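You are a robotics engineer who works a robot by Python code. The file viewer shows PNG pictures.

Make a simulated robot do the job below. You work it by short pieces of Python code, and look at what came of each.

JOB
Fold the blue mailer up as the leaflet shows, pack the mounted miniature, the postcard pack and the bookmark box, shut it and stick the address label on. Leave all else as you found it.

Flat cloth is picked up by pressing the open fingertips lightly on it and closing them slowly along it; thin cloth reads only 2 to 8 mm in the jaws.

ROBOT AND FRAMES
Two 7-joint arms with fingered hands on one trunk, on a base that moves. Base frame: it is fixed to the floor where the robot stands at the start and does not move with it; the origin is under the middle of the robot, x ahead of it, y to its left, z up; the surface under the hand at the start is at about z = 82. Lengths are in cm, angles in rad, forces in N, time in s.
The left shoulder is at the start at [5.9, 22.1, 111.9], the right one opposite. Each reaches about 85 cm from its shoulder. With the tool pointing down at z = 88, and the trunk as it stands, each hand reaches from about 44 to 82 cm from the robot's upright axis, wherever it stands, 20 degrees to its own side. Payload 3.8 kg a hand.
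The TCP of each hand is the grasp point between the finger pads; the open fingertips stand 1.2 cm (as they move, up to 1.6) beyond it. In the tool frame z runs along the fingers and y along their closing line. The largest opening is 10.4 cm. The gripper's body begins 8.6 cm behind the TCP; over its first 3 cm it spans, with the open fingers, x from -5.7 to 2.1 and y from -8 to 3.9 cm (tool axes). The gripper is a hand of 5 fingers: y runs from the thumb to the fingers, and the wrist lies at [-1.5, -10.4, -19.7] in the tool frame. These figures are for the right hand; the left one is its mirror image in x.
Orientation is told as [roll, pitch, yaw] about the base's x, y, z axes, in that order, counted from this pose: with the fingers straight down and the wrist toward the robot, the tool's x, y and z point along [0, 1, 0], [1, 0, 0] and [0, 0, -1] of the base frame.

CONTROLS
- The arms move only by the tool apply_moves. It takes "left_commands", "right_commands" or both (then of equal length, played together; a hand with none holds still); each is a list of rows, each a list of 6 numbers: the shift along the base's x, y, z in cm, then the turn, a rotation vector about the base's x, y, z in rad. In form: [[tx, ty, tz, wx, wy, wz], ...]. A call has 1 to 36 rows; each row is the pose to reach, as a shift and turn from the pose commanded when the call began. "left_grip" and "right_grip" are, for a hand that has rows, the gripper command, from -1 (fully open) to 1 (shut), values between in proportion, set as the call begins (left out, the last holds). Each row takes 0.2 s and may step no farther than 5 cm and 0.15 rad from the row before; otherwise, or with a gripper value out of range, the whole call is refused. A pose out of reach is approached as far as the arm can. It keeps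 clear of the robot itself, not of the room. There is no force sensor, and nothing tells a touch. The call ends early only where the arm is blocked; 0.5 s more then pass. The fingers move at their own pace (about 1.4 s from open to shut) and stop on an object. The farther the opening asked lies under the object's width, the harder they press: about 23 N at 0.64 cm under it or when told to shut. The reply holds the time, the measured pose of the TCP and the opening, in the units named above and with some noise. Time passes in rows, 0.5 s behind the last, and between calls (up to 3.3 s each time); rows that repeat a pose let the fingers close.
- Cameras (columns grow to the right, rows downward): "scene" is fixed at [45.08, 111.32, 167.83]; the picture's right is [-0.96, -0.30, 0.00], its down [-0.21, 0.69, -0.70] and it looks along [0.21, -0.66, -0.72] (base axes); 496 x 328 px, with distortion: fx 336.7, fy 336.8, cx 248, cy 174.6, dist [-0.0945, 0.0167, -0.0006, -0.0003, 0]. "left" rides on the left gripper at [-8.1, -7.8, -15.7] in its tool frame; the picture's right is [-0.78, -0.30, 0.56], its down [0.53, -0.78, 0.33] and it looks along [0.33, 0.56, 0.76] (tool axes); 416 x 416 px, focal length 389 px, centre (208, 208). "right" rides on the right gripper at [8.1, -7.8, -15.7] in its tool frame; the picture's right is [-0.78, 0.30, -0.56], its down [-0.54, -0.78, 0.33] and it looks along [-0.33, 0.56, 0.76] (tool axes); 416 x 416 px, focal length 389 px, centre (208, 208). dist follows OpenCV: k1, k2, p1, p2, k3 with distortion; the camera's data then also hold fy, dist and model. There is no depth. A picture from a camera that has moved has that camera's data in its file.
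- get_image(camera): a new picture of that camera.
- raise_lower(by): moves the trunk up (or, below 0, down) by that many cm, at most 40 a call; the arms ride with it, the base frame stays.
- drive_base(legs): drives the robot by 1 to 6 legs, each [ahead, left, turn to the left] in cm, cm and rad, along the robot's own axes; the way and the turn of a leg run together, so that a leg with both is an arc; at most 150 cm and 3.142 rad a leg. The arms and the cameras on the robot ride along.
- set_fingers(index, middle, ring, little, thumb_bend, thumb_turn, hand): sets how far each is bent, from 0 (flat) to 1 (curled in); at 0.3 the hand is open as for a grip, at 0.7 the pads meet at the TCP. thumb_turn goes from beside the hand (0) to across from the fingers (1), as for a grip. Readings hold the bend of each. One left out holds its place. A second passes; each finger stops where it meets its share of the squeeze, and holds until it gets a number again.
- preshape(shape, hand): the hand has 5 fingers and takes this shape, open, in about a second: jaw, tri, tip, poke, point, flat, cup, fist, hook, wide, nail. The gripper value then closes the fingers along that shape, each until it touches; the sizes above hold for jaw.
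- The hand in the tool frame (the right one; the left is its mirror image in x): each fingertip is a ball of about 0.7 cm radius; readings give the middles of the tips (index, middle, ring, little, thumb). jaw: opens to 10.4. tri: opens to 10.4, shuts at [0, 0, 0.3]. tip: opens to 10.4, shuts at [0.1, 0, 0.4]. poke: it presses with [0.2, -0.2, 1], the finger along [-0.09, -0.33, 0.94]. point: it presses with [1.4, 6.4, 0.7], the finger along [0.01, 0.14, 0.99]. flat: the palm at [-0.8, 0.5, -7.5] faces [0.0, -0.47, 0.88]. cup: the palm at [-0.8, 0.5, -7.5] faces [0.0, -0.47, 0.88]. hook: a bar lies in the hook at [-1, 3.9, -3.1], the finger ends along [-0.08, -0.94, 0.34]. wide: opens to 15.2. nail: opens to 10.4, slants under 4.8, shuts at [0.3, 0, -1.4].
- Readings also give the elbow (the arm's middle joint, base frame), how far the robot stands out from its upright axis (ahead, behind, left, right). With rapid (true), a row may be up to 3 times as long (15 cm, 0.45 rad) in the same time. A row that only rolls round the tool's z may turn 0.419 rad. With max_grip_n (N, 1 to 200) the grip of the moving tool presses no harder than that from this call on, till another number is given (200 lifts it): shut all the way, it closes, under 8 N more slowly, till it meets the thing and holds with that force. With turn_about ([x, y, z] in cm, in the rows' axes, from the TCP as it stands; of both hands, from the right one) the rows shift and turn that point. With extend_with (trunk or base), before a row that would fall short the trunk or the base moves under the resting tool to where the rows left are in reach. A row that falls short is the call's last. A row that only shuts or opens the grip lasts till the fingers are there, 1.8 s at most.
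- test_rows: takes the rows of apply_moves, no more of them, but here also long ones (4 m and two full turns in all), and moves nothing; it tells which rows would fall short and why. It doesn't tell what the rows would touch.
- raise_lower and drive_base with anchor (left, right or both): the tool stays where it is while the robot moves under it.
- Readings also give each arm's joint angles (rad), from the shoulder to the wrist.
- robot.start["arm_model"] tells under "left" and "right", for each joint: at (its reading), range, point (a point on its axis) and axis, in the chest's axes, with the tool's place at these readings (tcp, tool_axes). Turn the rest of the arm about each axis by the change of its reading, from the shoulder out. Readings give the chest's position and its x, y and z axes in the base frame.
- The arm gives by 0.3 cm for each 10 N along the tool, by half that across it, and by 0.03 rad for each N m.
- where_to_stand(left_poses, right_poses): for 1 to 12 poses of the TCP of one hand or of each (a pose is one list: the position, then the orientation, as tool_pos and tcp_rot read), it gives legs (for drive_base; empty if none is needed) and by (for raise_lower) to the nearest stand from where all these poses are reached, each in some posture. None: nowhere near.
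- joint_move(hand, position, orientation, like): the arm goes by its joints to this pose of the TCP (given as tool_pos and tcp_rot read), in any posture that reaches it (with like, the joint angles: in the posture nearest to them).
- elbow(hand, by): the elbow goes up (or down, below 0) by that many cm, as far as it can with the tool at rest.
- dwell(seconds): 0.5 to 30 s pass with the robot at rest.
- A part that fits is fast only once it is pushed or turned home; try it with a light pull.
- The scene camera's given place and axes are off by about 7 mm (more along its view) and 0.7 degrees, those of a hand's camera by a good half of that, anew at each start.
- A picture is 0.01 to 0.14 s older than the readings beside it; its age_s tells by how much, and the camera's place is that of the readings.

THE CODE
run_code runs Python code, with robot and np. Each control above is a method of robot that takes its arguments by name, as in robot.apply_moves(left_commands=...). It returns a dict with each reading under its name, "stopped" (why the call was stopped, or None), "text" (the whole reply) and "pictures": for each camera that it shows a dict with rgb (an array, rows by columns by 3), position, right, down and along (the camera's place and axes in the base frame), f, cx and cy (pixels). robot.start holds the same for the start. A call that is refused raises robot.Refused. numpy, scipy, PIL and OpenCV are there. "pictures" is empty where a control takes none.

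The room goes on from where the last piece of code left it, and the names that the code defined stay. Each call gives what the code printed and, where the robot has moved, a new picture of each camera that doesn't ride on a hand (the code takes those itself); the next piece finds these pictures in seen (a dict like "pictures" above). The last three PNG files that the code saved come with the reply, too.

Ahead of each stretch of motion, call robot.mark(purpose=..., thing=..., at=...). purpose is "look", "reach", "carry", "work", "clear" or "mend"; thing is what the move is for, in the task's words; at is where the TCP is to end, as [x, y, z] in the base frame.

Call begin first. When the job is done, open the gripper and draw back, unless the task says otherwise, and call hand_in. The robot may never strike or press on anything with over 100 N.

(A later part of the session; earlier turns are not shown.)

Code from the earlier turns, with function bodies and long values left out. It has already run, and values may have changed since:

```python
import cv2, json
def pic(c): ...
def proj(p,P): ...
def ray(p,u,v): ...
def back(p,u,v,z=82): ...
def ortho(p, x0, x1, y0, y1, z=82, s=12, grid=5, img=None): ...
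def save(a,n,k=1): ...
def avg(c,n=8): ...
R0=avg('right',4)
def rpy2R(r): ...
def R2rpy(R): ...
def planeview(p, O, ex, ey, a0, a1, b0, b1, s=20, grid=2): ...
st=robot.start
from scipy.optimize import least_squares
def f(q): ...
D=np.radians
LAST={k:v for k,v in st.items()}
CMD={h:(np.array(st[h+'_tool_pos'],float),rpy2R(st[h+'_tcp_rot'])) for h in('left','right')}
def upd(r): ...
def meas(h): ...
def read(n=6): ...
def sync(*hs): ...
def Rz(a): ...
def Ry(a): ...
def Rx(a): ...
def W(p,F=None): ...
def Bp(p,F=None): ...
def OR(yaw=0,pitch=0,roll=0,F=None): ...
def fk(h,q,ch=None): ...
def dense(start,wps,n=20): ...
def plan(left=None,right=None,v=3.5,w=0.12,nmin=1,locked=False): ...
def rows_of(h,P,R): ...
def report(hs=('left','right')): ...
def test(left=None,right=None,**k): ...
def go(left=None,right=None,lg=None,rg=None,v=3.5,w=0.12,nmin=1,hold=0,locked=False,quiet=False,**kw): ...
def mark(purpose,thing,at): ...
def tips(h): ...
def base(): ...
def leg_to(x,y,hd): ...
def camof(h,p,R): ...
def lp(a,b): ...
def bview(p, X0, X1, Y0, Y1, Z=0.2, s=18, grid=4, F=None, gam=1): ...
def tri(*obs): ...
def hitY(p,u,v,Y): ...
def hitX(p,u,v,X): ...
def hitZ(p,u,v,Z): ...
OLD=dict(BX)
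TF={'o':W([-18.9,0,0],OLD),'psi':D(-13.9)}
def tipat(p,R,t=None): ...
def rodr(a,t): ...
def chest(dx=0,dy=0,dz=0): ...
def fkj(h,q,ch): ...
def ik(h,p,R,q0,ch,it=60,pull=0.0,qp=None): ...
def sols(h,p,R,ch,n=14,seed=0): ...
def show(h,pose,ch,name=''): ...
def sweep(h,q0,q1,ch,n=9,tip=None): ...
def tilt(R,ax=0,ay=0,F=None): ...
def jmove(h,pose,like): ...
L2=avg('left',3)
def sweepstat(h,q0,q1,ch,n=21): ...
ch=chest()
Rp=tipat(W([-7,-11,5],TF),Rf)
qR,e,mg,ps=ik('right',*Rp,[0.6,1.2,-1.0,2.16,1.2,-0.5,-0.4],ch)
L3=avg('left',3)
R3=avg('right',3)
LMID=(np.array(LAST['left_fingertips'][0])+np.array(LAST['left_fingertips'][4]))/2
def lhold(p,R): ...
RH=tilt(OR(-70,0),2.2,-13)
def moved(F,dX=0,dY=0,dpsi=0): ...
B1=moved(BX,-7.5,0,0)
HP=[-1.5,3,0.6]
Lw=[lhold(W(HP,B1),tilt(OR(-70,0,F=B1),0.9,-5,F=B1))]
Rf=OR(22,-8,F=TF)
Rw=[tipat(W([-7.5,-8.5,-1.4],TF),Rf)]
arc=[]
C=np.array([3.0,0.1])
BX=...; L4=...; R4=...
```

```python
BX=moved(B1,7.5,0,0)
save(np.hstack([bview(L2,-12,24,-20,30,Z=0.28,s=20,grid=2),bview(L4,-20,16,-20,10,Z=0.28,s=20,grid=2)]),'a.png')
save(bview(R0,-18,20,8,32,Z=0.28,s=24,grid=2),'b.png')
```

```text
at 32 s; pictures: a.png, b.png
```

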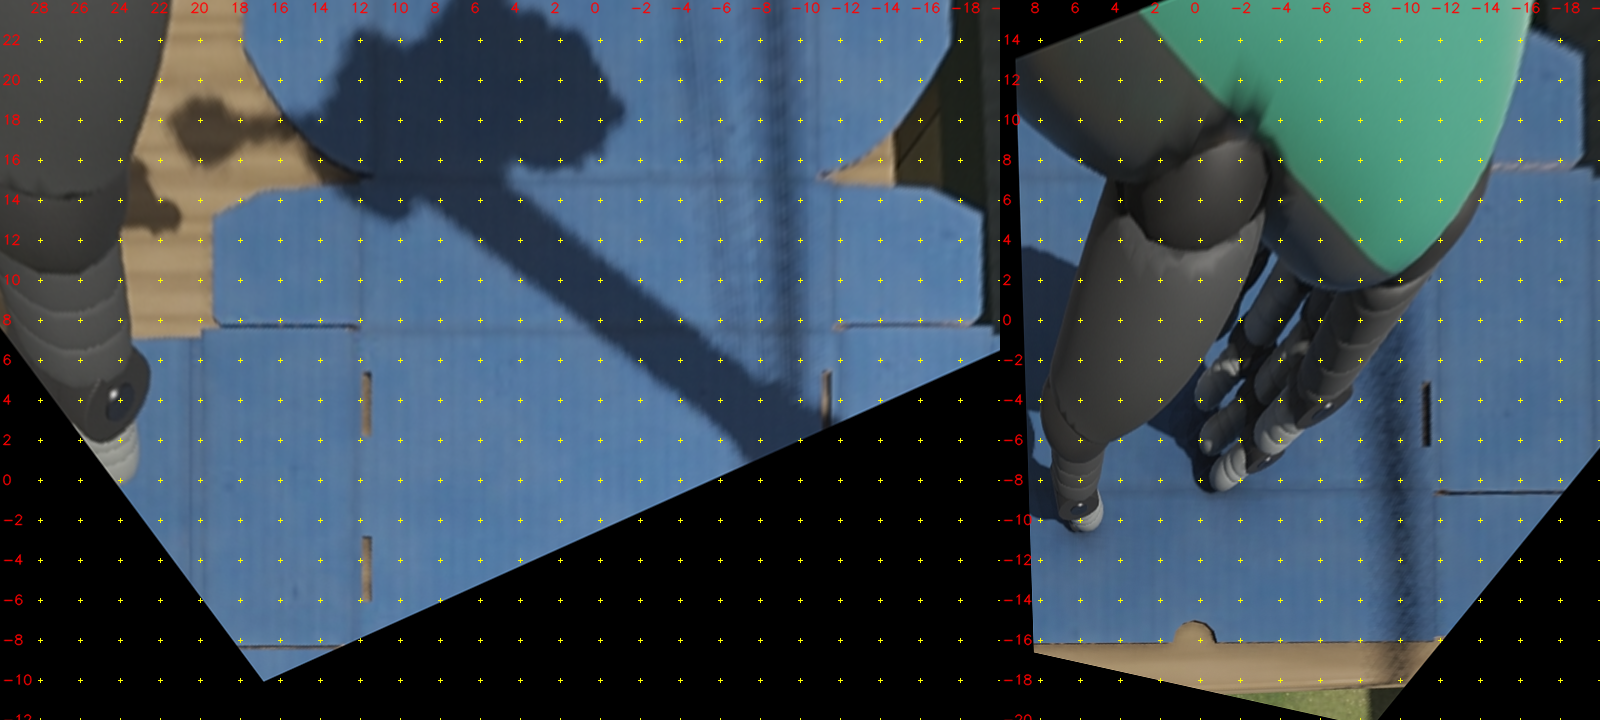

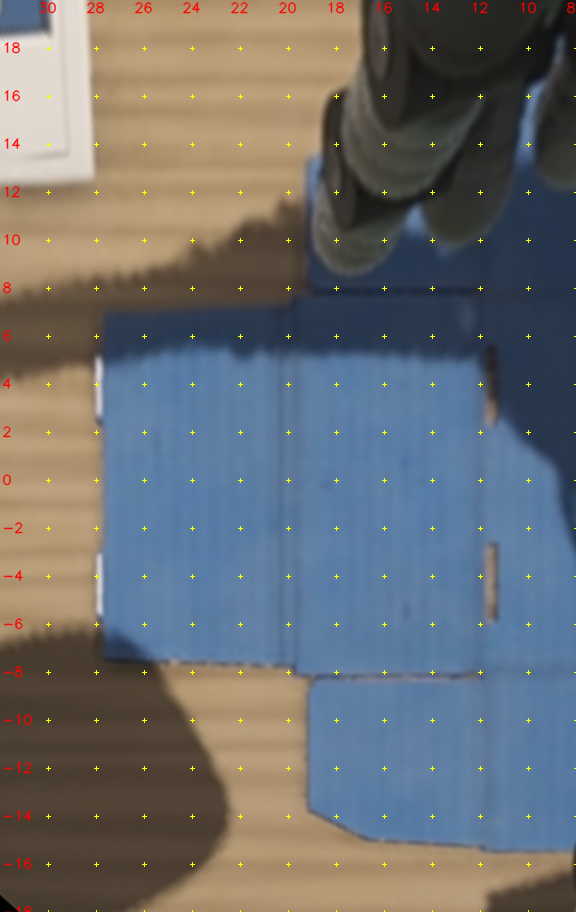

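```python
BX={'o':W([-0.25,0.1,0]),'psi':BX['psi']}
JL=np.array(st['left_fingertips'])
RK=OR(-3,1.5,4)
def placed(t,p,R): return (np.asarray(p)-R@np.asarray(t),R)
land=placed(JL[0],W([9.1,20.5,0.48]),RK)
print(np.array([Bp(land[0]+RK@t) for t in JL]).round(2))
p0,Rc=CMD['left']
Lw=[(p0+[0,0,2.5],Rc),(land[0]+Rz(BX['psi'])@np.array([-1,-2,4]),OR(-10,0,3)),(land[0]+[0,0,1.5],RK)]
if test(Lw+[land]):
    mark('mend','blue mailer',land[0])
    go([Lw[0]],v=3,quiet=True)
    go(Lw[1:],lg=-1)
    print(tips('left'))
    L5=avg('left',3)
    save(L5['rgb'],'l.png',2);save(bview(L5,-8,16,10,32,Z=0.28,s=30,grid=2),'a.png')
```

```text
[[ 9.1  20.5   0.48]
 [ 9.19 22.28  0.39]
 [ 9.5  23.9   0.95]
 [ 9.25 25.22  3.05]
 [-2.63 21.66  0.85]]
12 rows: every row is in reach
left fingertips at the last pose, as now bent (base frame): [[68.1, -2.6, 82.6], [68.7, -1.0, 82.7], [69.3, 0.4, 83.2], [70.0, 1.8, 84.5], [62.0, 0.0, 82.9]]
t 34.9 rows 11
 left: box [ 3.19 21.39  2.41] err [-0.11 -0.01 -0.04] rot [0.1 0.1 0. ] grip 9.52 bend [0.31, 0.3, 0.3, 0.3, 0.35, 0.97] q [1.06, 0.31, -0.76, 0.84, 0.57, -0.98, 0.23] elbow [-39.  28.  24.]
 right: box [-33.37 -14.64  -5.53] err [0.06 0.01 0.04] rot [-0.1  0.1 -0.1] grip 5.29 bend [0.0, 1.0, 1.0, 0.98, 1.0, 0.87] q [-0.05, 1.05, -0.82, 2.29, -0.12, -0.8, 1.0] elbow [-61. -48.  22.]
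[[ 8.9  20.55  1.87]
 [ 9.06 22.25  1.86]
 [ 9.25 23.88  2.38]
 [ 9.11 25.22  4.47]
 [-2.69 21.71  2.5 ]]
at 35 s; pictures: scene, l.png, a.png
```

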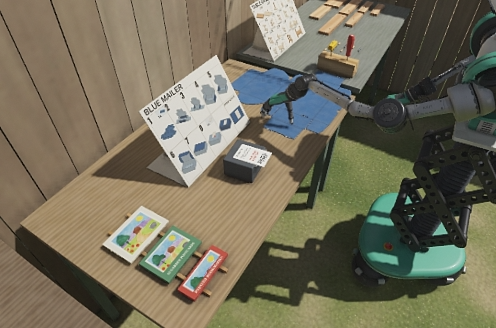

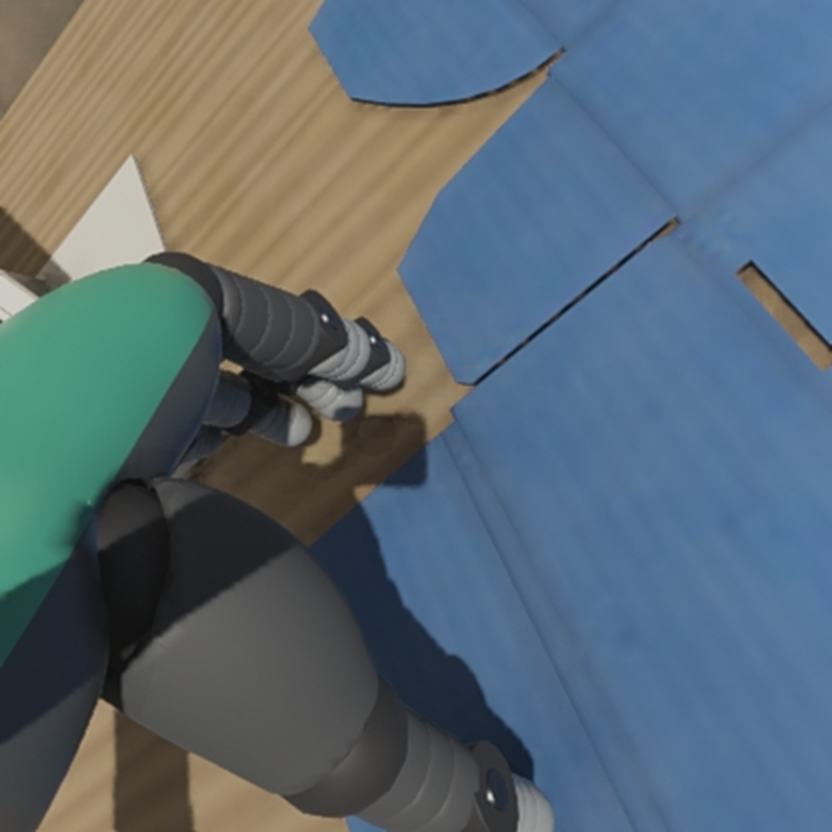

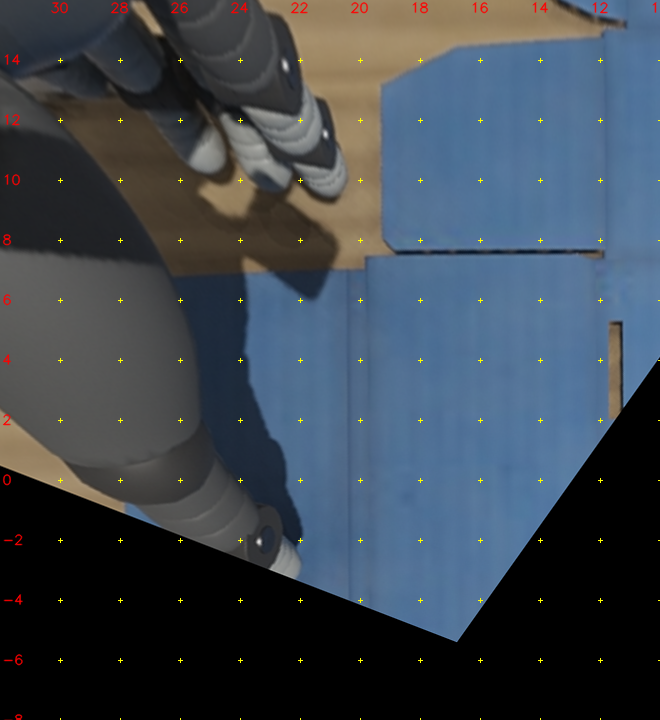

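```python
RK=OR(-1,0.3,4)
a=placed(JL[0],W([8.6,20.4,0.5]),RK);b=placed(JL[0],W([7.5,20.2,0.5]),RK)
print(np.array([Bp(a[0]+RK@t) for t in JL]).round(2))
c=(b[0]+Rz(TF['psi'])@np.array([-6.7,0,0]),RK)
mark('work','blue mailer',c[0])
go([a],v=1.0,quiet=True);report(['left']);print(tips('left'))
go([b,c],v=1.2);print(tips('left'))
B1=moved(BX,-6.7,0,0)
L6=avg('left',3);R6=avg('right',3)
save(np.hstack([L6['rgb'],R6['rgb']]),'lr.png',2);save(bview(L6,-8,20,4,30,Z=0.28,s=30,grid=2,F=B1),'a.png')
```

```text
[[ 8.6  20.4   0.5 ]
 [ 8.63 22.18  0.41]
 [ 8.87 23.81  0.98]
 [ 8.54 25.12  3.07]
 [-3.17 21.15  0.62]]
 left: box [ 2.69 21.09  1.01] err [-0.08 -0.01  0.17] rot [-0.2 -0.1 -0.2] grip 9.52 bend [0.31, 0.3, 0.3, 0.3, 0.35, 0.97] q [1.01, 0.32, -0.77, 0.88, 0.51, -0.96, 0.31] elbow [-40.  28.  24.]
[[ 8.43 20.42  0.62]
 [ 8.54 22.12  0.6 ]
 [ 8.67 23.76  1.12]
 [ 8.43 25.1   3.19]
 [-3.2  21.23  0.95]]
t 37.6 rows 8
 left: box [-4.96 20.49  1.02] err [ 0.07 -0.13  0.18] rot [-0.2 -0.4 -0.2] grip 10.08 bend [0.32, 0.3, 0.3, 0.3, 0.3, 0.97] q [0.79, 0.55, -0.77, 1.4, 0.47, -1.1, 0.52] elbow [-45.  34.  20.]
 right: box [-33.42 -14.65  -5.51] err [ 0.02 -0.01  0.06] rot [-0.1  0.1 -0.1] grip 5.29 bend [0.0, 1.0, 1.0, 0.98, 1.0, 0.87] q [-0.05, 1.06, -0.82, 2.29, -0.12, -0.8, 1.0] elbow [-61. -48.  22.]
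[[  0.87  19.67   0.64]
 [  0.97  21.46   0.87]
 [  1.02  23.16   1.17]
 [  0.77  24.49   3.24]
 [-10.95  20.65   0.84]]
at 38 s; pictures: scene, lr.png, a.png
```

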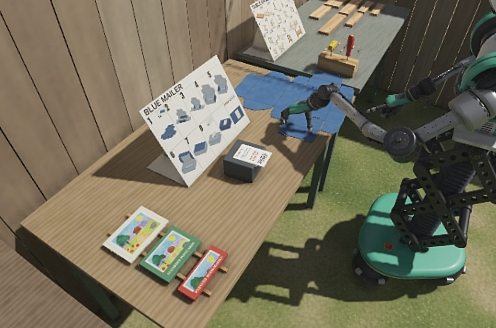

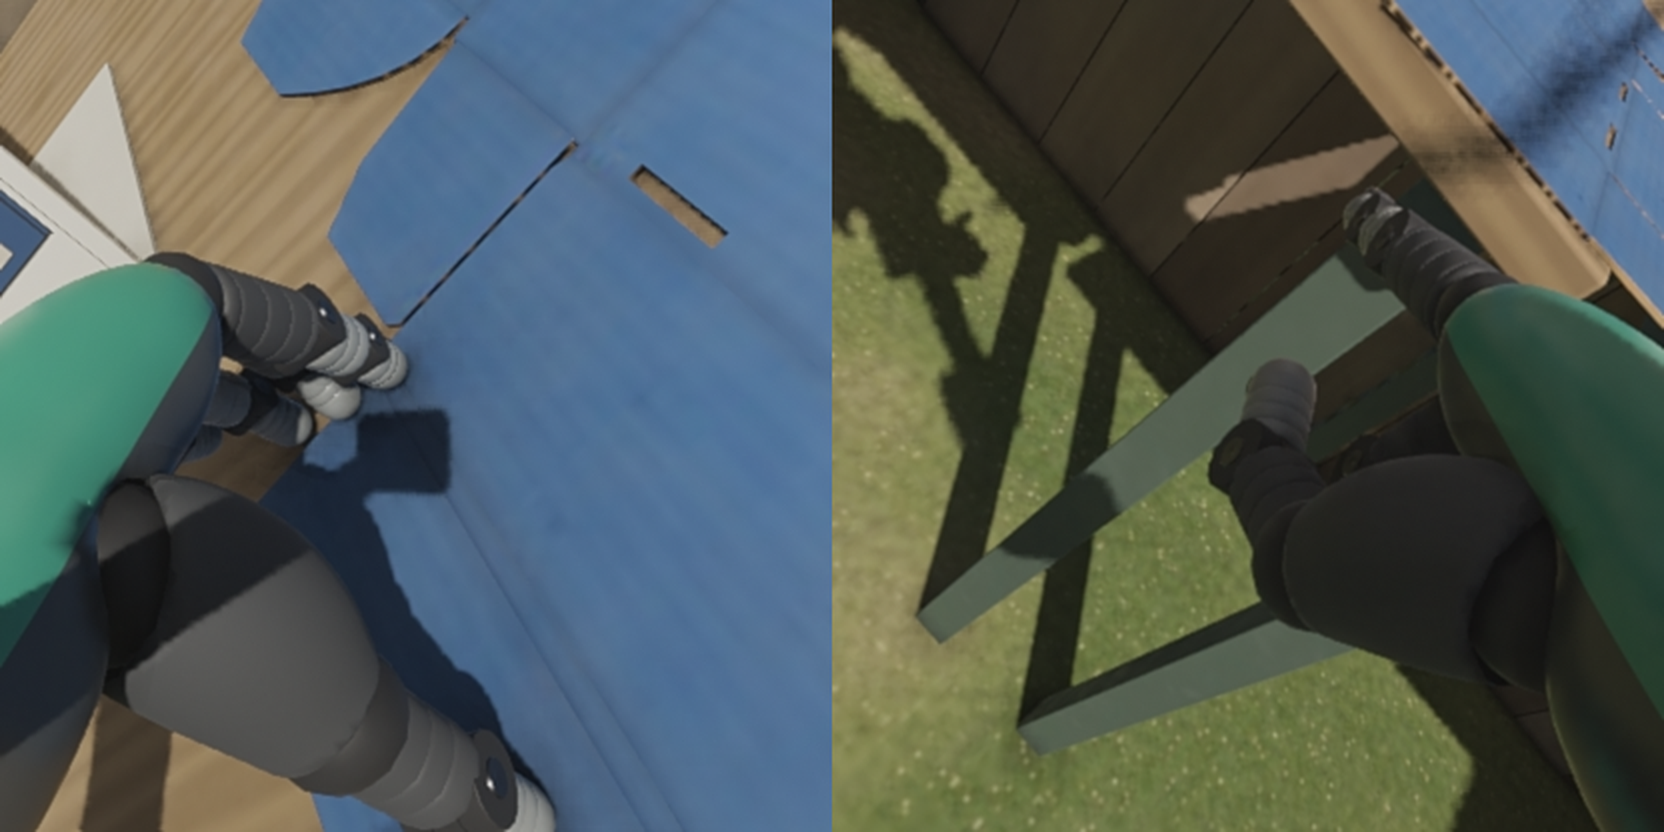

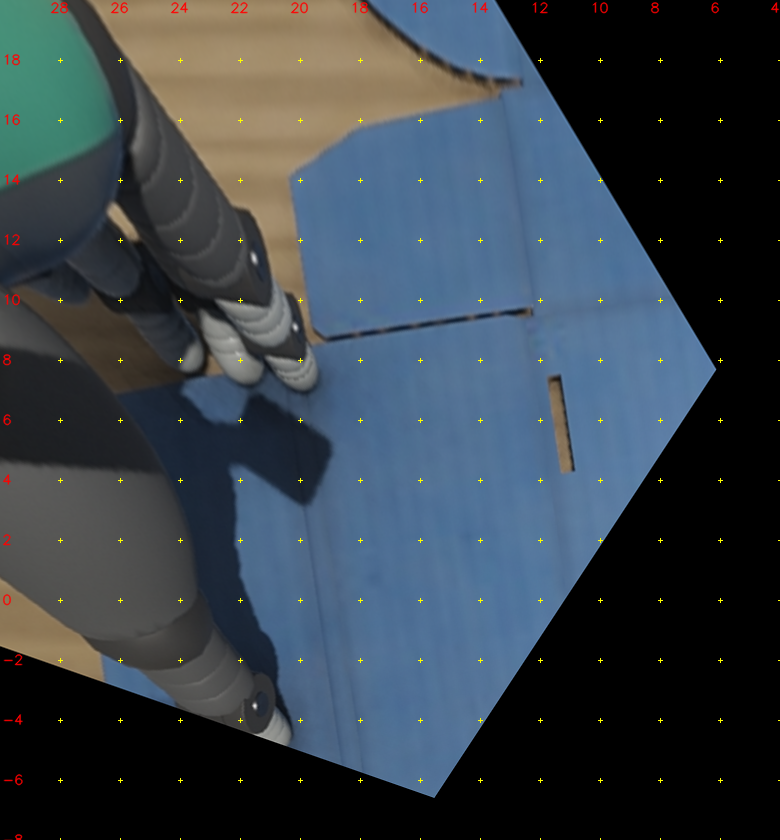

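```python
BX={'o':W([3.55,-0.7,0],B1),'psi':B1['psi']+D(8.3)}
print(Bp(BX['o'],TF),np.degrees(BX['psi']-TF['psi']))
RH=tilt(OR(-72,0),1.3,-8)
hold=lhold(W([0,7.0,0.6]),RH)
p0,Rc=CMD['left']
Lw=[(p0+[0,0,3.5],Rc),(hold[0]+Rz(BX['psi'])@np.array([0,4,4.5]),tilt(OR(-55,0),1,-6)),(hold[0]+[0,0,2],RH)]
Rw=[tipat(W([-5.5,7.5,-1.2],TF),Rf)]
if test(Lw+[hold],Rw):
    mark('reach','base panel of the mailer',hold[0])
    go([Lw[0]],v=3.5,quiet=True)
    go(Lw[1:],Rw,lg=0.0)
    print(tips('left'),tips('right'))
    L7=avg('left',3);R7=avg('right',3)
    save(np.hstack([L7['rgb'],R7['rgb']]),'lr.png',2)
    save(np.hstack([bview(L7,-6,20,-16,22,Z=0.28,s=22,grid=2,F=TF),bview(R7,-6,20,-6,24,Z=0.28,s=22,grid=2,F=TF)]),'a.png')
```

```text
[15.02433907 -0.79191145  0.        ] 5.9
12 rows: every row is in reach
left fingertips at the last pose, as now bent (base frame): [[54.4, -19.6, 82.9], [56.1, -19.4, 83.1], [57.8, -19.1, 83.6], [58.9, -18.7, 85.8], [53.0, -7.9, 82.8]]
right fingertips at the last pose, as now bent (base frame): [[34.8, -7.7, 80.8], [24.3, -11.4, 82.3], [24.1, -13.0, 82.8], [24.4, -14.2, 83.1], [28.0, -8.1, 79.8]]
t 41.1 rows 11
 left: box [0.26 7.   3.11] err [-0.03 -0.01  0.11] rot [-0.2  0.1  0.2] grip 5.18 bend [0.5, 0.5, 0.5, 0.5, 0.5, 1.0] q [1.0, 0.33, -0.88, 1.09, 1.17, -1.02, -0.76] elbow [-33.  34.  23.]
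 right: box [-28.13   6.72  -5.28] err [0.19 0.16 0.09] rot [-0.1  0.1 -0.1] grip 5.29 bend [0.0, 1.0, 1.0, 0.98, 1.0, 0.87] q [0.15, 0.47, -1.03, 2.08, -0.25, -1.12, 0.82] elbow [-59. -26.  11.]
[[ 0.79  3.67  2.77]
 [ 2.37  4.22  2.9 ]
 [ 3.88  4.61  3.49]
 [ 5.12  4.87  5.05]
 [-0.73 10.19  2.8 ]] [[-19.39  10.38  -1.21]
 [-29.31   5.28   0.28]
 [-29.16   3.82   0.74]
 [-28.8    2.66   1.02]
 [-25.98   9.19  -2.29]]
at 41 s; pictures: scene, lr.png, a.png
```

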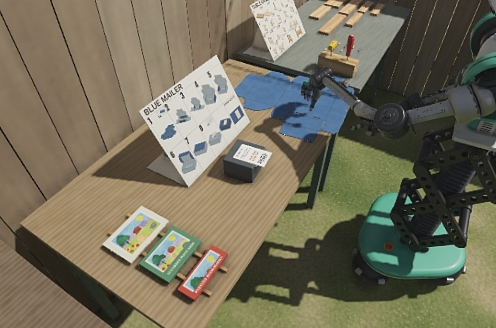

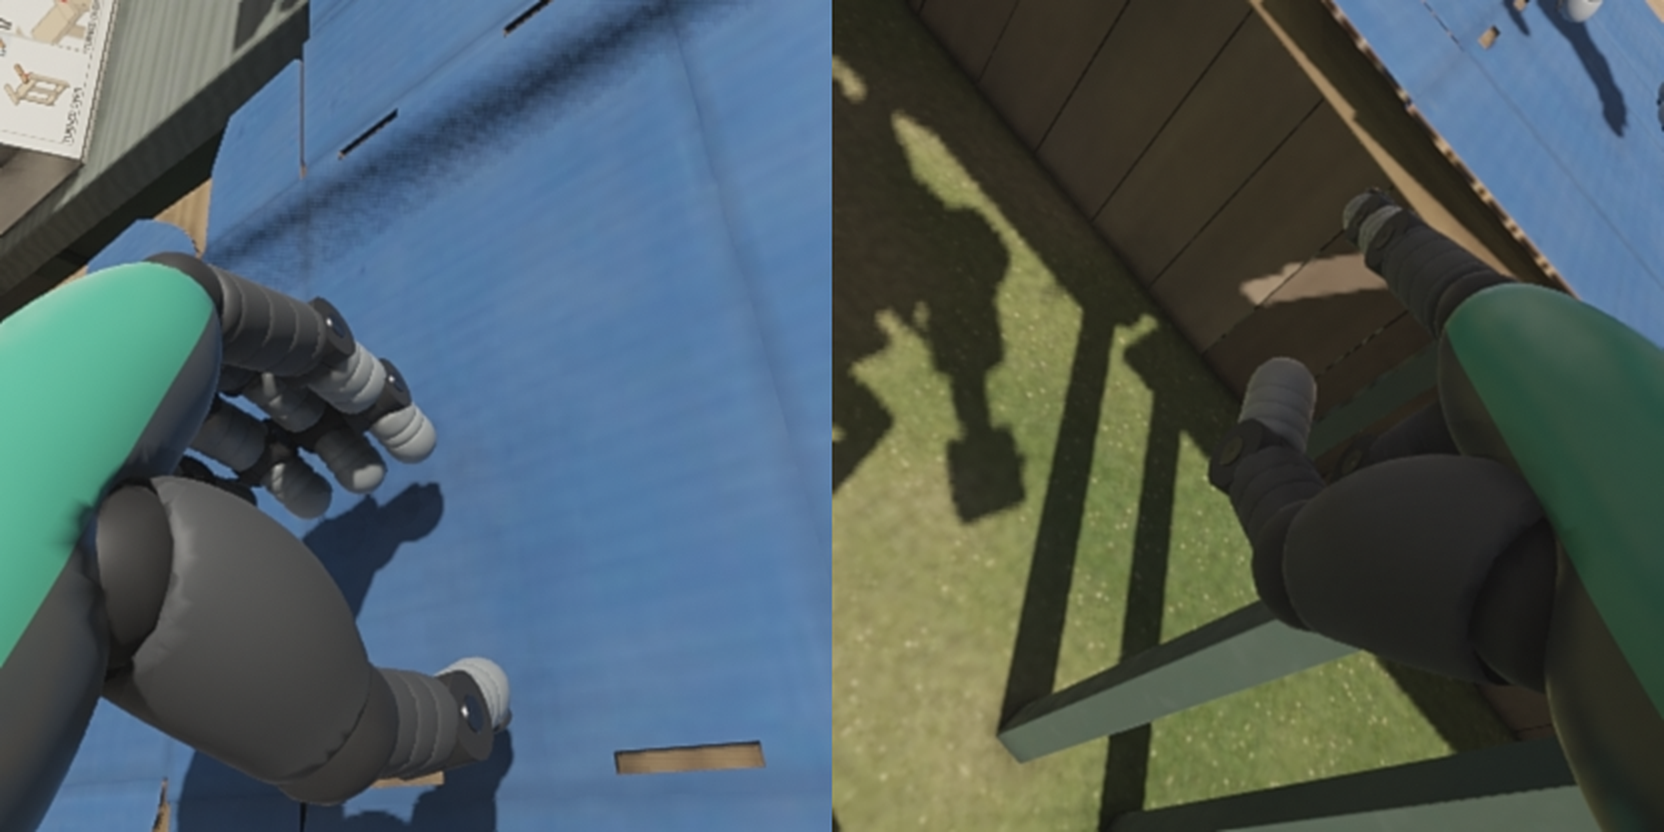

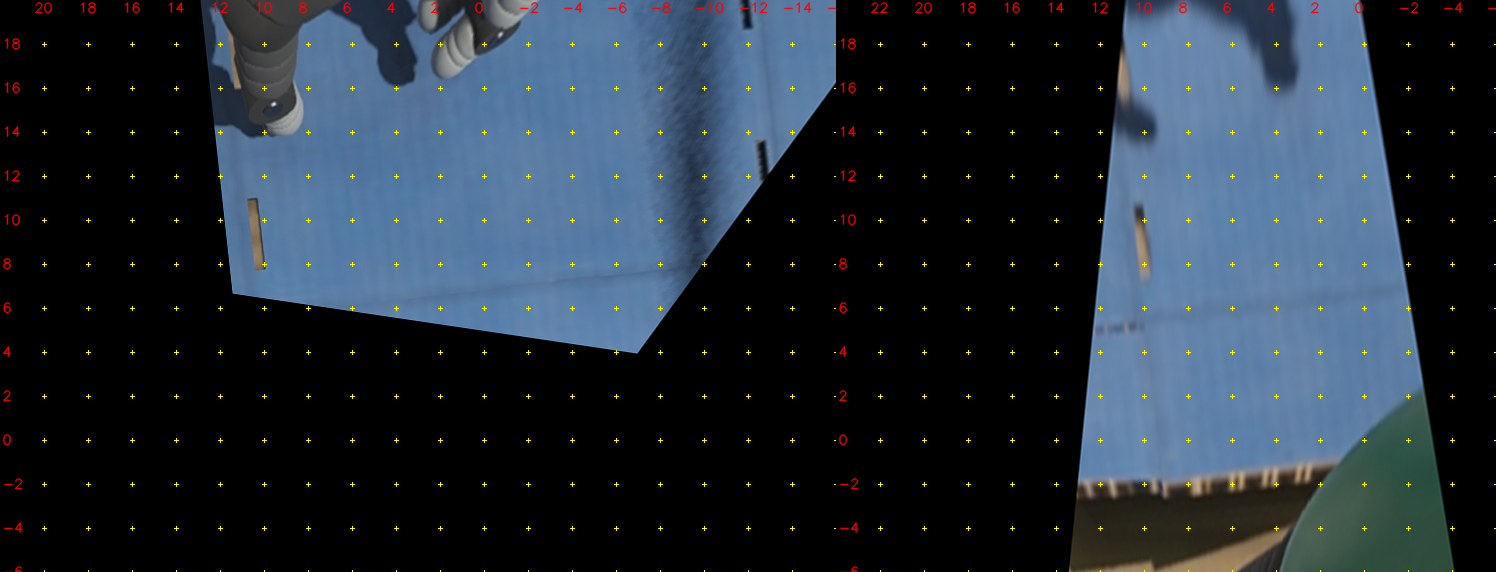

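```python
BX={'o':W([14.6,-0.5,0],TF),'psi':TF['psi']+D(6.5)}
def wallpt(th,r,off=0.85,c=(-7.9,0.15),sg=1):
    t=D(th);return np.array([c[0]+sg*(-r*np.cos(t)-off*np.sin(t)),c[1]+r*np.sin(t)-off*np.cos(t)])
hold=(CMD['left'][0]+[0,0,-2.2],CMD['left'][1])
p,R=meas('right');off=p-CMD['right'][0];print(off)
def rt(pb,R=None): 
    R=Rf if R is None else R
    q=tipat(W(pb),R);return (q[0]-np.array([off[0],off[1],0]),R)
pre=[rt([-14.4,10.4,-1.15])]
arc=[rt([-14.45,10.4,0.9])]+[rt([wallpt(th,r)[0],y,wallpt(th,r)[1]]) for th,r,y in[(28,6.1,10.2),(48,5.7,9.6),(70,5.4,9),(92,5.2,8.5),(114,5.2,8.2)]]
if test([hold],pre+arc):
    mark('reach','front wall of the mailer',pre[-1][0])
    go([hold],pre,v=1.3)
    print(tips('left'),tips('right')[0])
    R8=avg('right',2)
    mark('work','front wall of the mailer',arc[-1][0])
    go(None,arc,v=1.3)
    print(tips('right')[0])
    L9=avg('left',2);R9=avg('right',2)
    save(np.hstack([R8['rgb'],L9['rgb'],R9['rgb']]),'lr.png',1.5)
```

```text
[0.20902276 0.12774132 0.08742563]
6 rows: every row is in reach
left fingertips at the last pose, as now bent (base frame): [[54.0, -17.1, 82.5], [55.7, -16.8, 82.8], [57.2, -16.7, 83.3], [58.5, -16.6, 84.9], [53.5, -10.4, 82.6]]
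right fingertips at the last pose, as now bent (base frame): [[46.7, -11.5, 87.3], [36.2, -15.2, 88.8], [36.1, -16.7, 89.2], [36.3, -17.9, 89.5], [40.0, -11.8, 86.2]]
t 42.5 rows 5
 left: box [0.66 6.65 1.48] err [-0.09 -0.02  0.68] rot [0.1 0.2 0.4] grip 5.23 bend [0.5, 0.5, 0.5, 0.5, 0.5, 1.0] q [0.99, 0.31, -0.88, 1.04, 1.17, -0.99, -0.8] elbow [-31.  34.  23.]
 right: box [-23.35   6.49  -5.27] err [ 0.04 -0.05  0.05] rot [-0.1  0.1 -0.1] grip 5.29 bend [0.0, 1.0, 1.0, 0.98, 1.0, 0.87] q [0.24, 0.41, -0.99, 1.96, -0.16, -1.1, 0.76] elbow [-56. -24.  11.]
[[ 1.17  3.32  1.12]
 [ 2.76  3.86  1.25]
 [ 4.27  4.23  1.84]
 [ 5.51  4.47  3.4 ]
 [-0.31  9.85  1.19]] [-14.57  10.06  -1.2 ]
t 45.2 rows 11
 left: box [0.89 6.6  1.43] err [ 0.13 -0.07  0.63] rot [ 0.2 -0.3 -0.4] grip 5.26 bend [0.5, 0.5, 0.5, 0.5, 0.5, 1.0] q [1.0, 0.3, -0.88, 1.03, 1.17, -0.99, -0.82] elbow [-32.  34.  23.]
 right: box [-15.71   4.44   1.16] err [-0.17  0.1   0.08] rot [-0.  -0.1  0.8] grip 5.2 bend [0.0, 1.0, 1.0, 0.98, 1.0, 0.87] q [0.45, 0.38, -0.88, 1.92, 0.11, -1.17, 0.61] elbow [-50. -24.  13.]
[-7.21  8.17  5.01]
at 45 s; pictures: scene, lr.png
```

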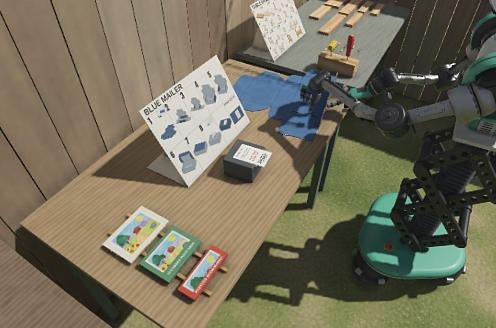

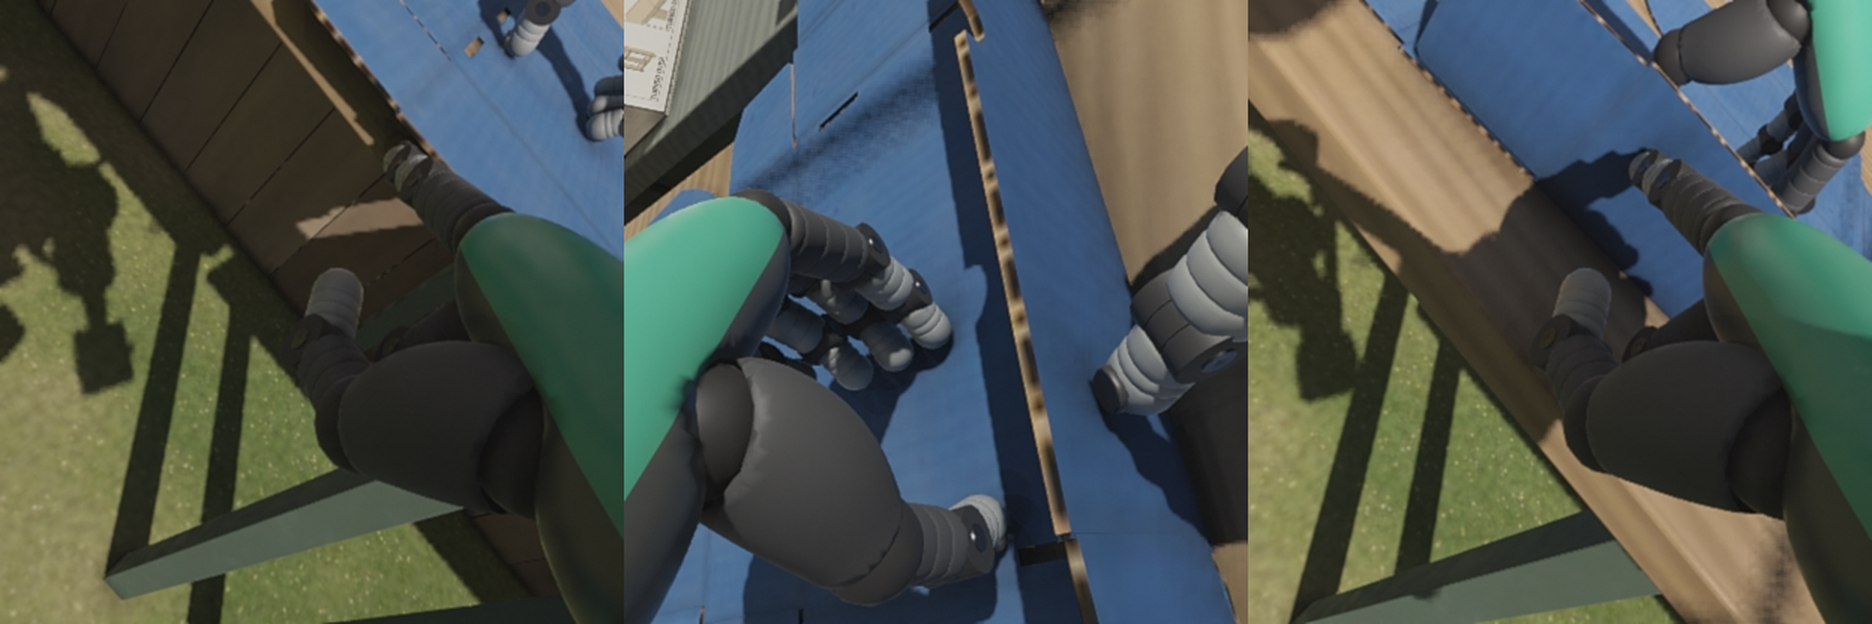

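```python
DIM=dict(a=7.9,b=11.9,hf=7.3,hb=7.45,hs=7.6,st=0.65,hi=7.5,ear=7.3,lid=15.3,lw=11.1,tuck=7.0)
def T4(R=np.eye(3),t=(0,0,0)):
    M=np.eye(4);M[:3,:3]=R;M[:3,3]=t;return M
def ap(M,P): return np.asarray(P,float)@M[:3,:3].T+M[:3,3]
ANG=dict(front=0,back=0,lid=0,tuck=0,dl=0,dr=0,efl=0,efr=0,ebl=0,ebr=0,sl=0,sr=0,il=0,ir=0)
def frames(A,z=0.15):
    d=DIM;F={}
    F['base']=T4(t=(0,0,z))
    F['front']=F['base']@T4(Ry(D(A['front'])),(-d['a'],0,0))
    F['back']=F['base']@T4(Ry(-D(A['back'])),(d['a'],0,0))
    F['lid']=F['back']@T4(Ry(-D(A['lid'])),(d['hb'],0,0))
    F['tuck']=F['lid']@T4(Ry(-D(A['tuck'])),(d['lid'],0,0))
    for s,k in((1,'l'),(-1,'r')):
        F['ef'+k]=F['front']@T4(Rx(s*D(A['ef'+k])),(0,s*11.7,0))
        F['eb'+k]=F['back']@T4(Rx(s*D(A['eb'+k])),(0,s*11.7,0))
        F['d'+k]=F['lid']@T4(Rx(s*D(A['d'+k])),(0,s*d['lw'],0))
        F['s'+k]=F['base']@T4(Rx(s*D(A['s'+k])),(0,s*d['b'],0))
        F['t'+k]=F['s'+k]@T4(Rx(s*D(A['i'+k]/2)),(0,s*d['hs'],0))
        F['i'+k]=F['t'+k]@T4(Rx(s*D(A['i'+k]/2)),(0,s*d['st'],0))
    return F
def polys(A):
    d=DIM;F=frames(A);P={}
    rect=lambda x0,x1,y0,y1:[[x0,y0,0],[x1,y0,0],[x1,y1,0],[x0,y1,0]]
    P['base']=rect(-d['a'],d['a'],-d['b'],d['b']);P['front']=rect(-d['hf'],0,-11.7,11.7);P['back']=rect(0,d['hb'],-11.7,11.7)
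    P['lid']=rect(0,d['lid'],-d['lw'],d['lw']);P['tuck']=[[0,-10.7,0],[5.3,-10.7,0],[6.5,-10.2,0],[7,-9,0],[7,9,0],[6.5,10.2,0],[5.3,10.7,0],[0,10.7,0]]
    for s,k in((1,'l'),(-1,'r')):
        e=np.array([[0.2,0,0],[0.2,7.0,0],[0.6,7.4,0],[5.7,7.4,0],[6.9,4.9,0],[7.15,0,0]])
        P['eb'+k]=e*[1,s,1];P['ef'+k]=e*[-1,s,1]
        P['d'+k]=np.array([[0.1,0,0],[1.0,1.8,0],[2.7,3.8,0],[4.9,5.4,0],[6.7,6.4,0],[12.4,6.5,0],[14.6,0,0]])*[1,s,1]
        P['s'+k]=rect(-7.8,7.8,0,s*d['hs']);P['i'+k]=rect(-7.4,7.4,0,s*d['hi'])
    return {k:ap(F[k],v) for k,v in P.items()}
def overlay(p,A=None,k=2,only=None,F=None,gam=0.8,crop=None):
    F=F or BX
    im=(255*(np.clip(p['rgb'],0,255)/255)**gam).astype('u1')
    im=np.ascontiguousarray(cv2.resize(im,None,fx=k,fy=k,interpolation=cv2.INTER_CUBIC))
    for n,P in polys(A or ANG).items():
        if only and n not in only: continue
        for i in range(len(P)):
            seg=np.linspace(P[i],P[(i+1)%len(P)],12)@Rz(F['psi']).T+F['o'];uv,z=proj(p,seg)
            for j in range(11):
                if z[j]>3 and z[j+1]>3 and np.abs(uv[j:j+2]).max()<1500: cv2.line(im,tuple(np.round(uv[j]*k*8).astype(int)),tuple(np.round(uv[j+1]*k*8).astype(int)),(255,230,0),1,cv2.LINE_AA,3)
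    if crop: im=im[int(crop[1]*k):int(crop[3]*k),int(crop[0]*k):int(crop[2]*k)]
    return im
def fitang(name,obs,pt=None,edge=None,A=None,rng=(-30,200)):
    # obs: list of (pic,u,v); edge: index pair of the polygon that the pixels lie on
    A=dict(A or ANG);best=[]
    for a in np.arange(*rng,0.5):
        A[name[0]]=a;P=polys(A)[name[1]];seg=np.linspace(P[edge[0]],P[edge[1]],200)@Rz(BX['psi']).T+BX['o']
        best.append((sum(np.min(np.linalg.norm(proj(p,seg)[0]-[u,v],axis=1))**2 for p,u,v in obs)**.5,a))
    return min(best)
print(fitang(('front','front'),[(L9,(1062-624)/1.5,520/1.5),(L9,(962-624)/1.5,45/1.5)],edge=(0,3)))
print(fitang(('front','front'),[(R9,(1655-1248)/1.5,68/1.5),(R9,(1765-1248)/1.5,190/1.5)],edge=(0,3)))
ANG['front']=108
save(np.hstack([overlay(L9),overlay(R9)]),'lr.png')
```

```text
(np.float64(14.833515744652972), np.float64(194.0))
(np.float64(2.2691453676988), np.float64(111.5))
at 45 s; pictures: lr.png
```

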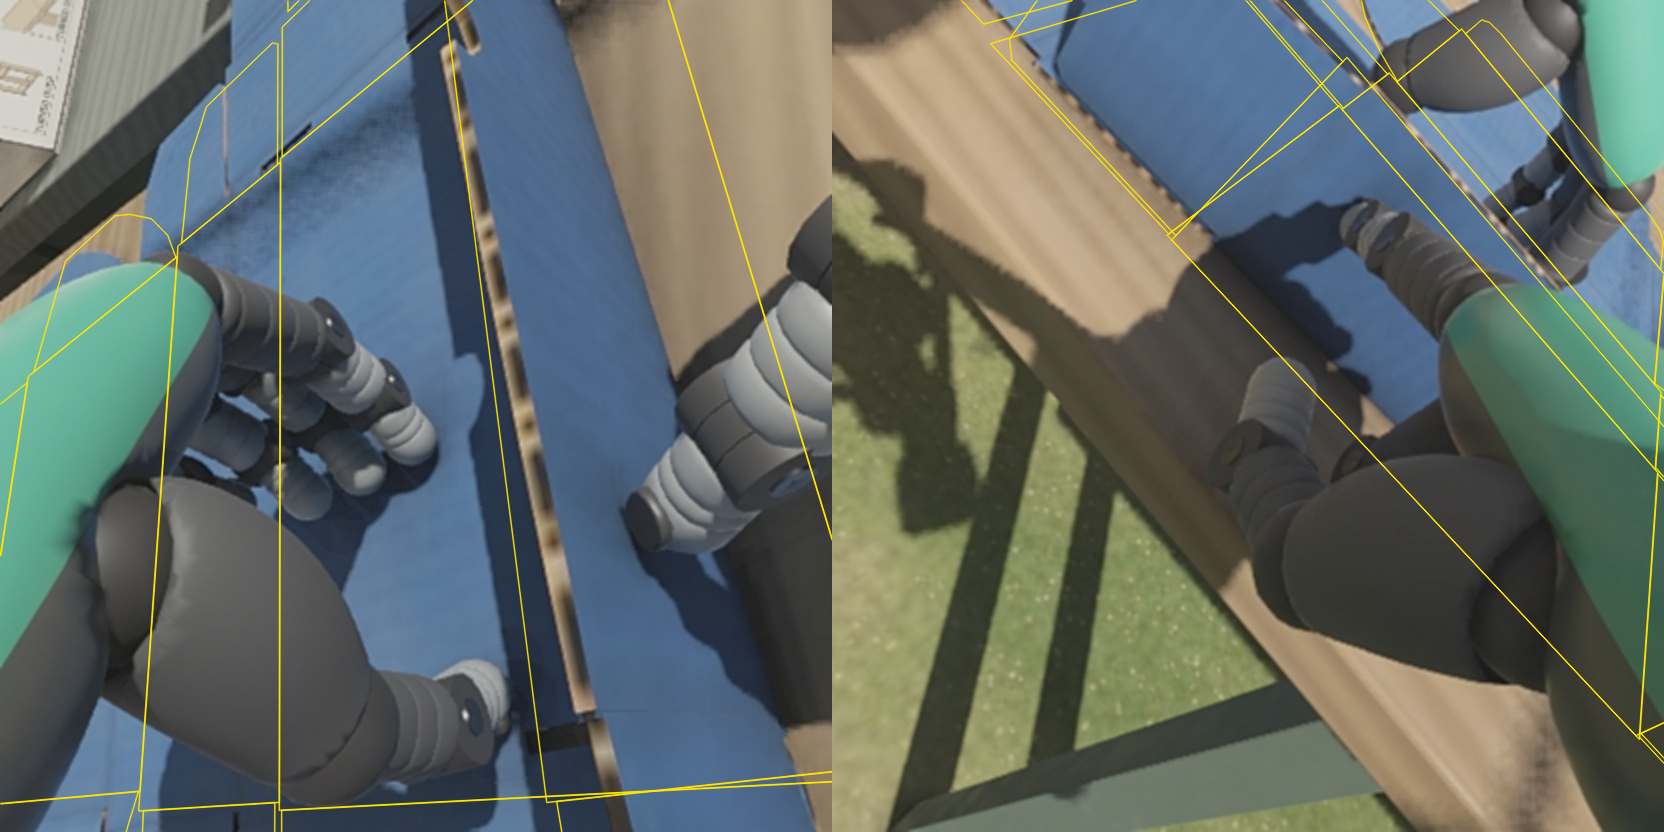

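```python
def fit(obs,free,pose=True,A=None,F=None,verbose=True,prior=None):
    # obs: (pic,u,v,panel,point) or (pic,u,v,panel,point1,point2) for a pixel on a line
    A0=dict(A or ANG);F0=F or BX
    def unpack(x):
        A=dict(A0);i=0;F=F0
        if pose: F={'o':F0['o']+Rz(F0['psi'])@np.array([x[0],x[1],0]),'psi':F0['psi']+D(x[2])};i=3
        for j,n in enumerate(free):A[n]=A0[n]+x[i+j]
        return A,F
    def res(x):
        A,F=unpack(x);Fr=frames(A);r=[]
        for o in obs:
            p,u,v,n=o[:4];P=ap(Fr[n],np.array(o[4:]))@Rz(F['psi']).T+F['o']
            d=ray(p,u,v);c=p['position']
            if len(P)==1:
                r+=list(proj(p,P[0])[0]-[u,v])
            else:
                nn=np.cross(P[0]-c,P[1]-c);r.append(p['f']*d@nn/np.linalg.norm(nn))
        return np.r_[r,0.01*x]
    s=least_squares(res,np.zeros((3 if pose else 0)+len(free)));A,F=unpack(s.x)
    if verbose: print('pose TF',Bp(F['o'],TF).round(2),round(np.degrees(F['psi']-TF['psi']),1),{n:round(A[n],1) for n in free},'res',s.fun[:-len(s.x)].round(1))
    return A,F
obs=[(L9,143,73,'base',[3.95,-11.35,0.13]),(L9,114,96,'base',[7.85,-11.9,0.13]),(L9,111,42.5,'base',[7.8,-19.5,0.13]),
 (L9,294,356,'front',[-7.3,11.7,0]),(L9,225,22,'front',[-7.3,1.05,0]),
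 (L9,287.5,10,'front',[0,-10,-.13],[0,10,-.13]),(L9,335,185,'front',[0,-10,-.13],[0,10,-.13]),
 (R9,191.5,120,'front',[0,-10,-.13],[0,10,-.13]),(R9,289,210,'front',[0,-10,-.13],[0,10,-.13]),
 (R9,274,47.5,'front',[-7.3,-10,0],[-7.3,10,0]),(R9,354,132.5,'front',[-7.3,-10,0],[-7.3,10,0])]
A,F=fit(obs,['front'])
save(np.hstack([overlay(L9,A,F=F),overlay(R9,A,F=F)]),'lr.png')
```

```text
pose TF [17.19 -0.67  0.  ] 9.9 {'front': np.float64(85.5)} res [ 1.6  3.6  1.2  1.8  4.  -5.6  0.1 -3.9  3.4  8.2 -4.7  0.1 -0.5  5.3
  0.6  3. ]
at 45 s; pictures: lr.png
```

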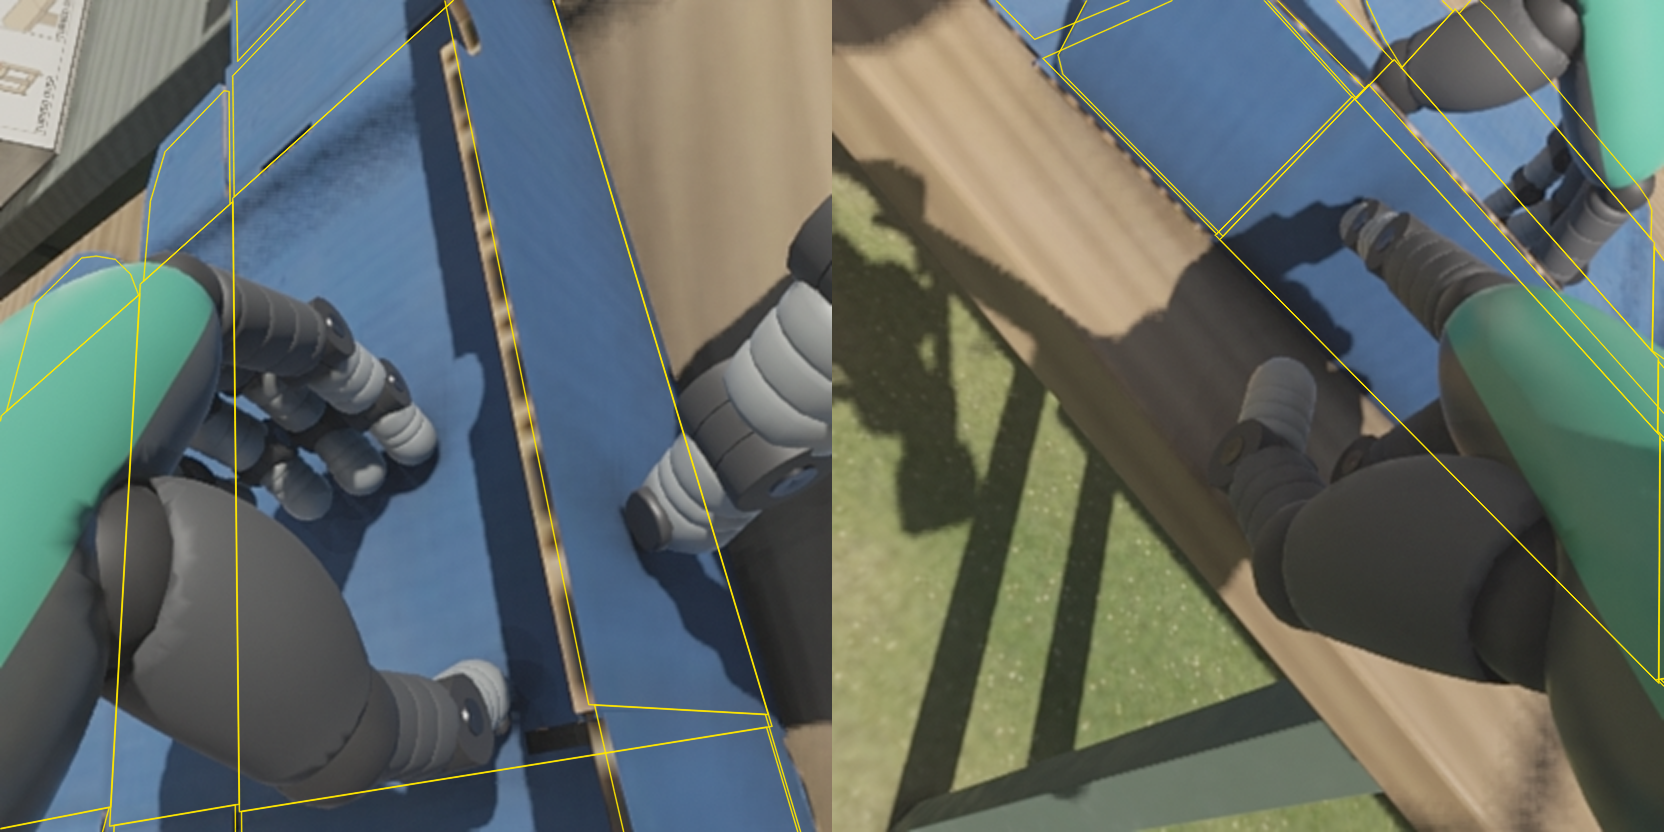

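```python
BX=F;ANG=A
p0,Rc=CMD['right']
tg=(p0+Rz(TF['psi'])@np.array([-4.5,-1.5,1.0]),Rc)
mark('clear','front wall of the mailer',tg[0])
go(None,[tg],v=2)
print(tips('left'),tips('right')[0])
L10=avg('left',2);R10=avg('right',2)
save(np.hstack([overlay(L10),overlay(R10)]),'lr.png')
```

```text
t 46.5 rows 4
 left: box [-1.24  7.13  1.47] err [ 0.14 -0.09  0.67] rot [ 0.3 -0.1 -0.2] grip 5.29 bend [0.5, 0.5, 0.5, 0.5, 0.51, 1.0] q [1.0, 0.3, -0.88, 1.03, 1.17, -0.99, -0.81] elbow [-32.  36.  23.]
 right: box [-22.58   5.22   1.99] err [-0.11  0.07 -0.09] rot [ 0.1 -0.1 -0. ] grip 5.04 bend [0.01, 1.0, 1.0, 0.98, 1.0, 0.87] q [0.36, 0.47, -0.88, 2.1, 0.06, -1.23, 0.66] elbow [-57. -22.  13.]
[[-0.96  3.77  1.1 ]
 [ 0.66  4.2   1.24]
 [ 2.19  4.47  1.84]
 [ 3.44  4.61  3.4 ]
 [-1.98 10.39  1.19]] [-13.89   8.29   5.81]
at 46 s; pictures: scene, lr.png
```

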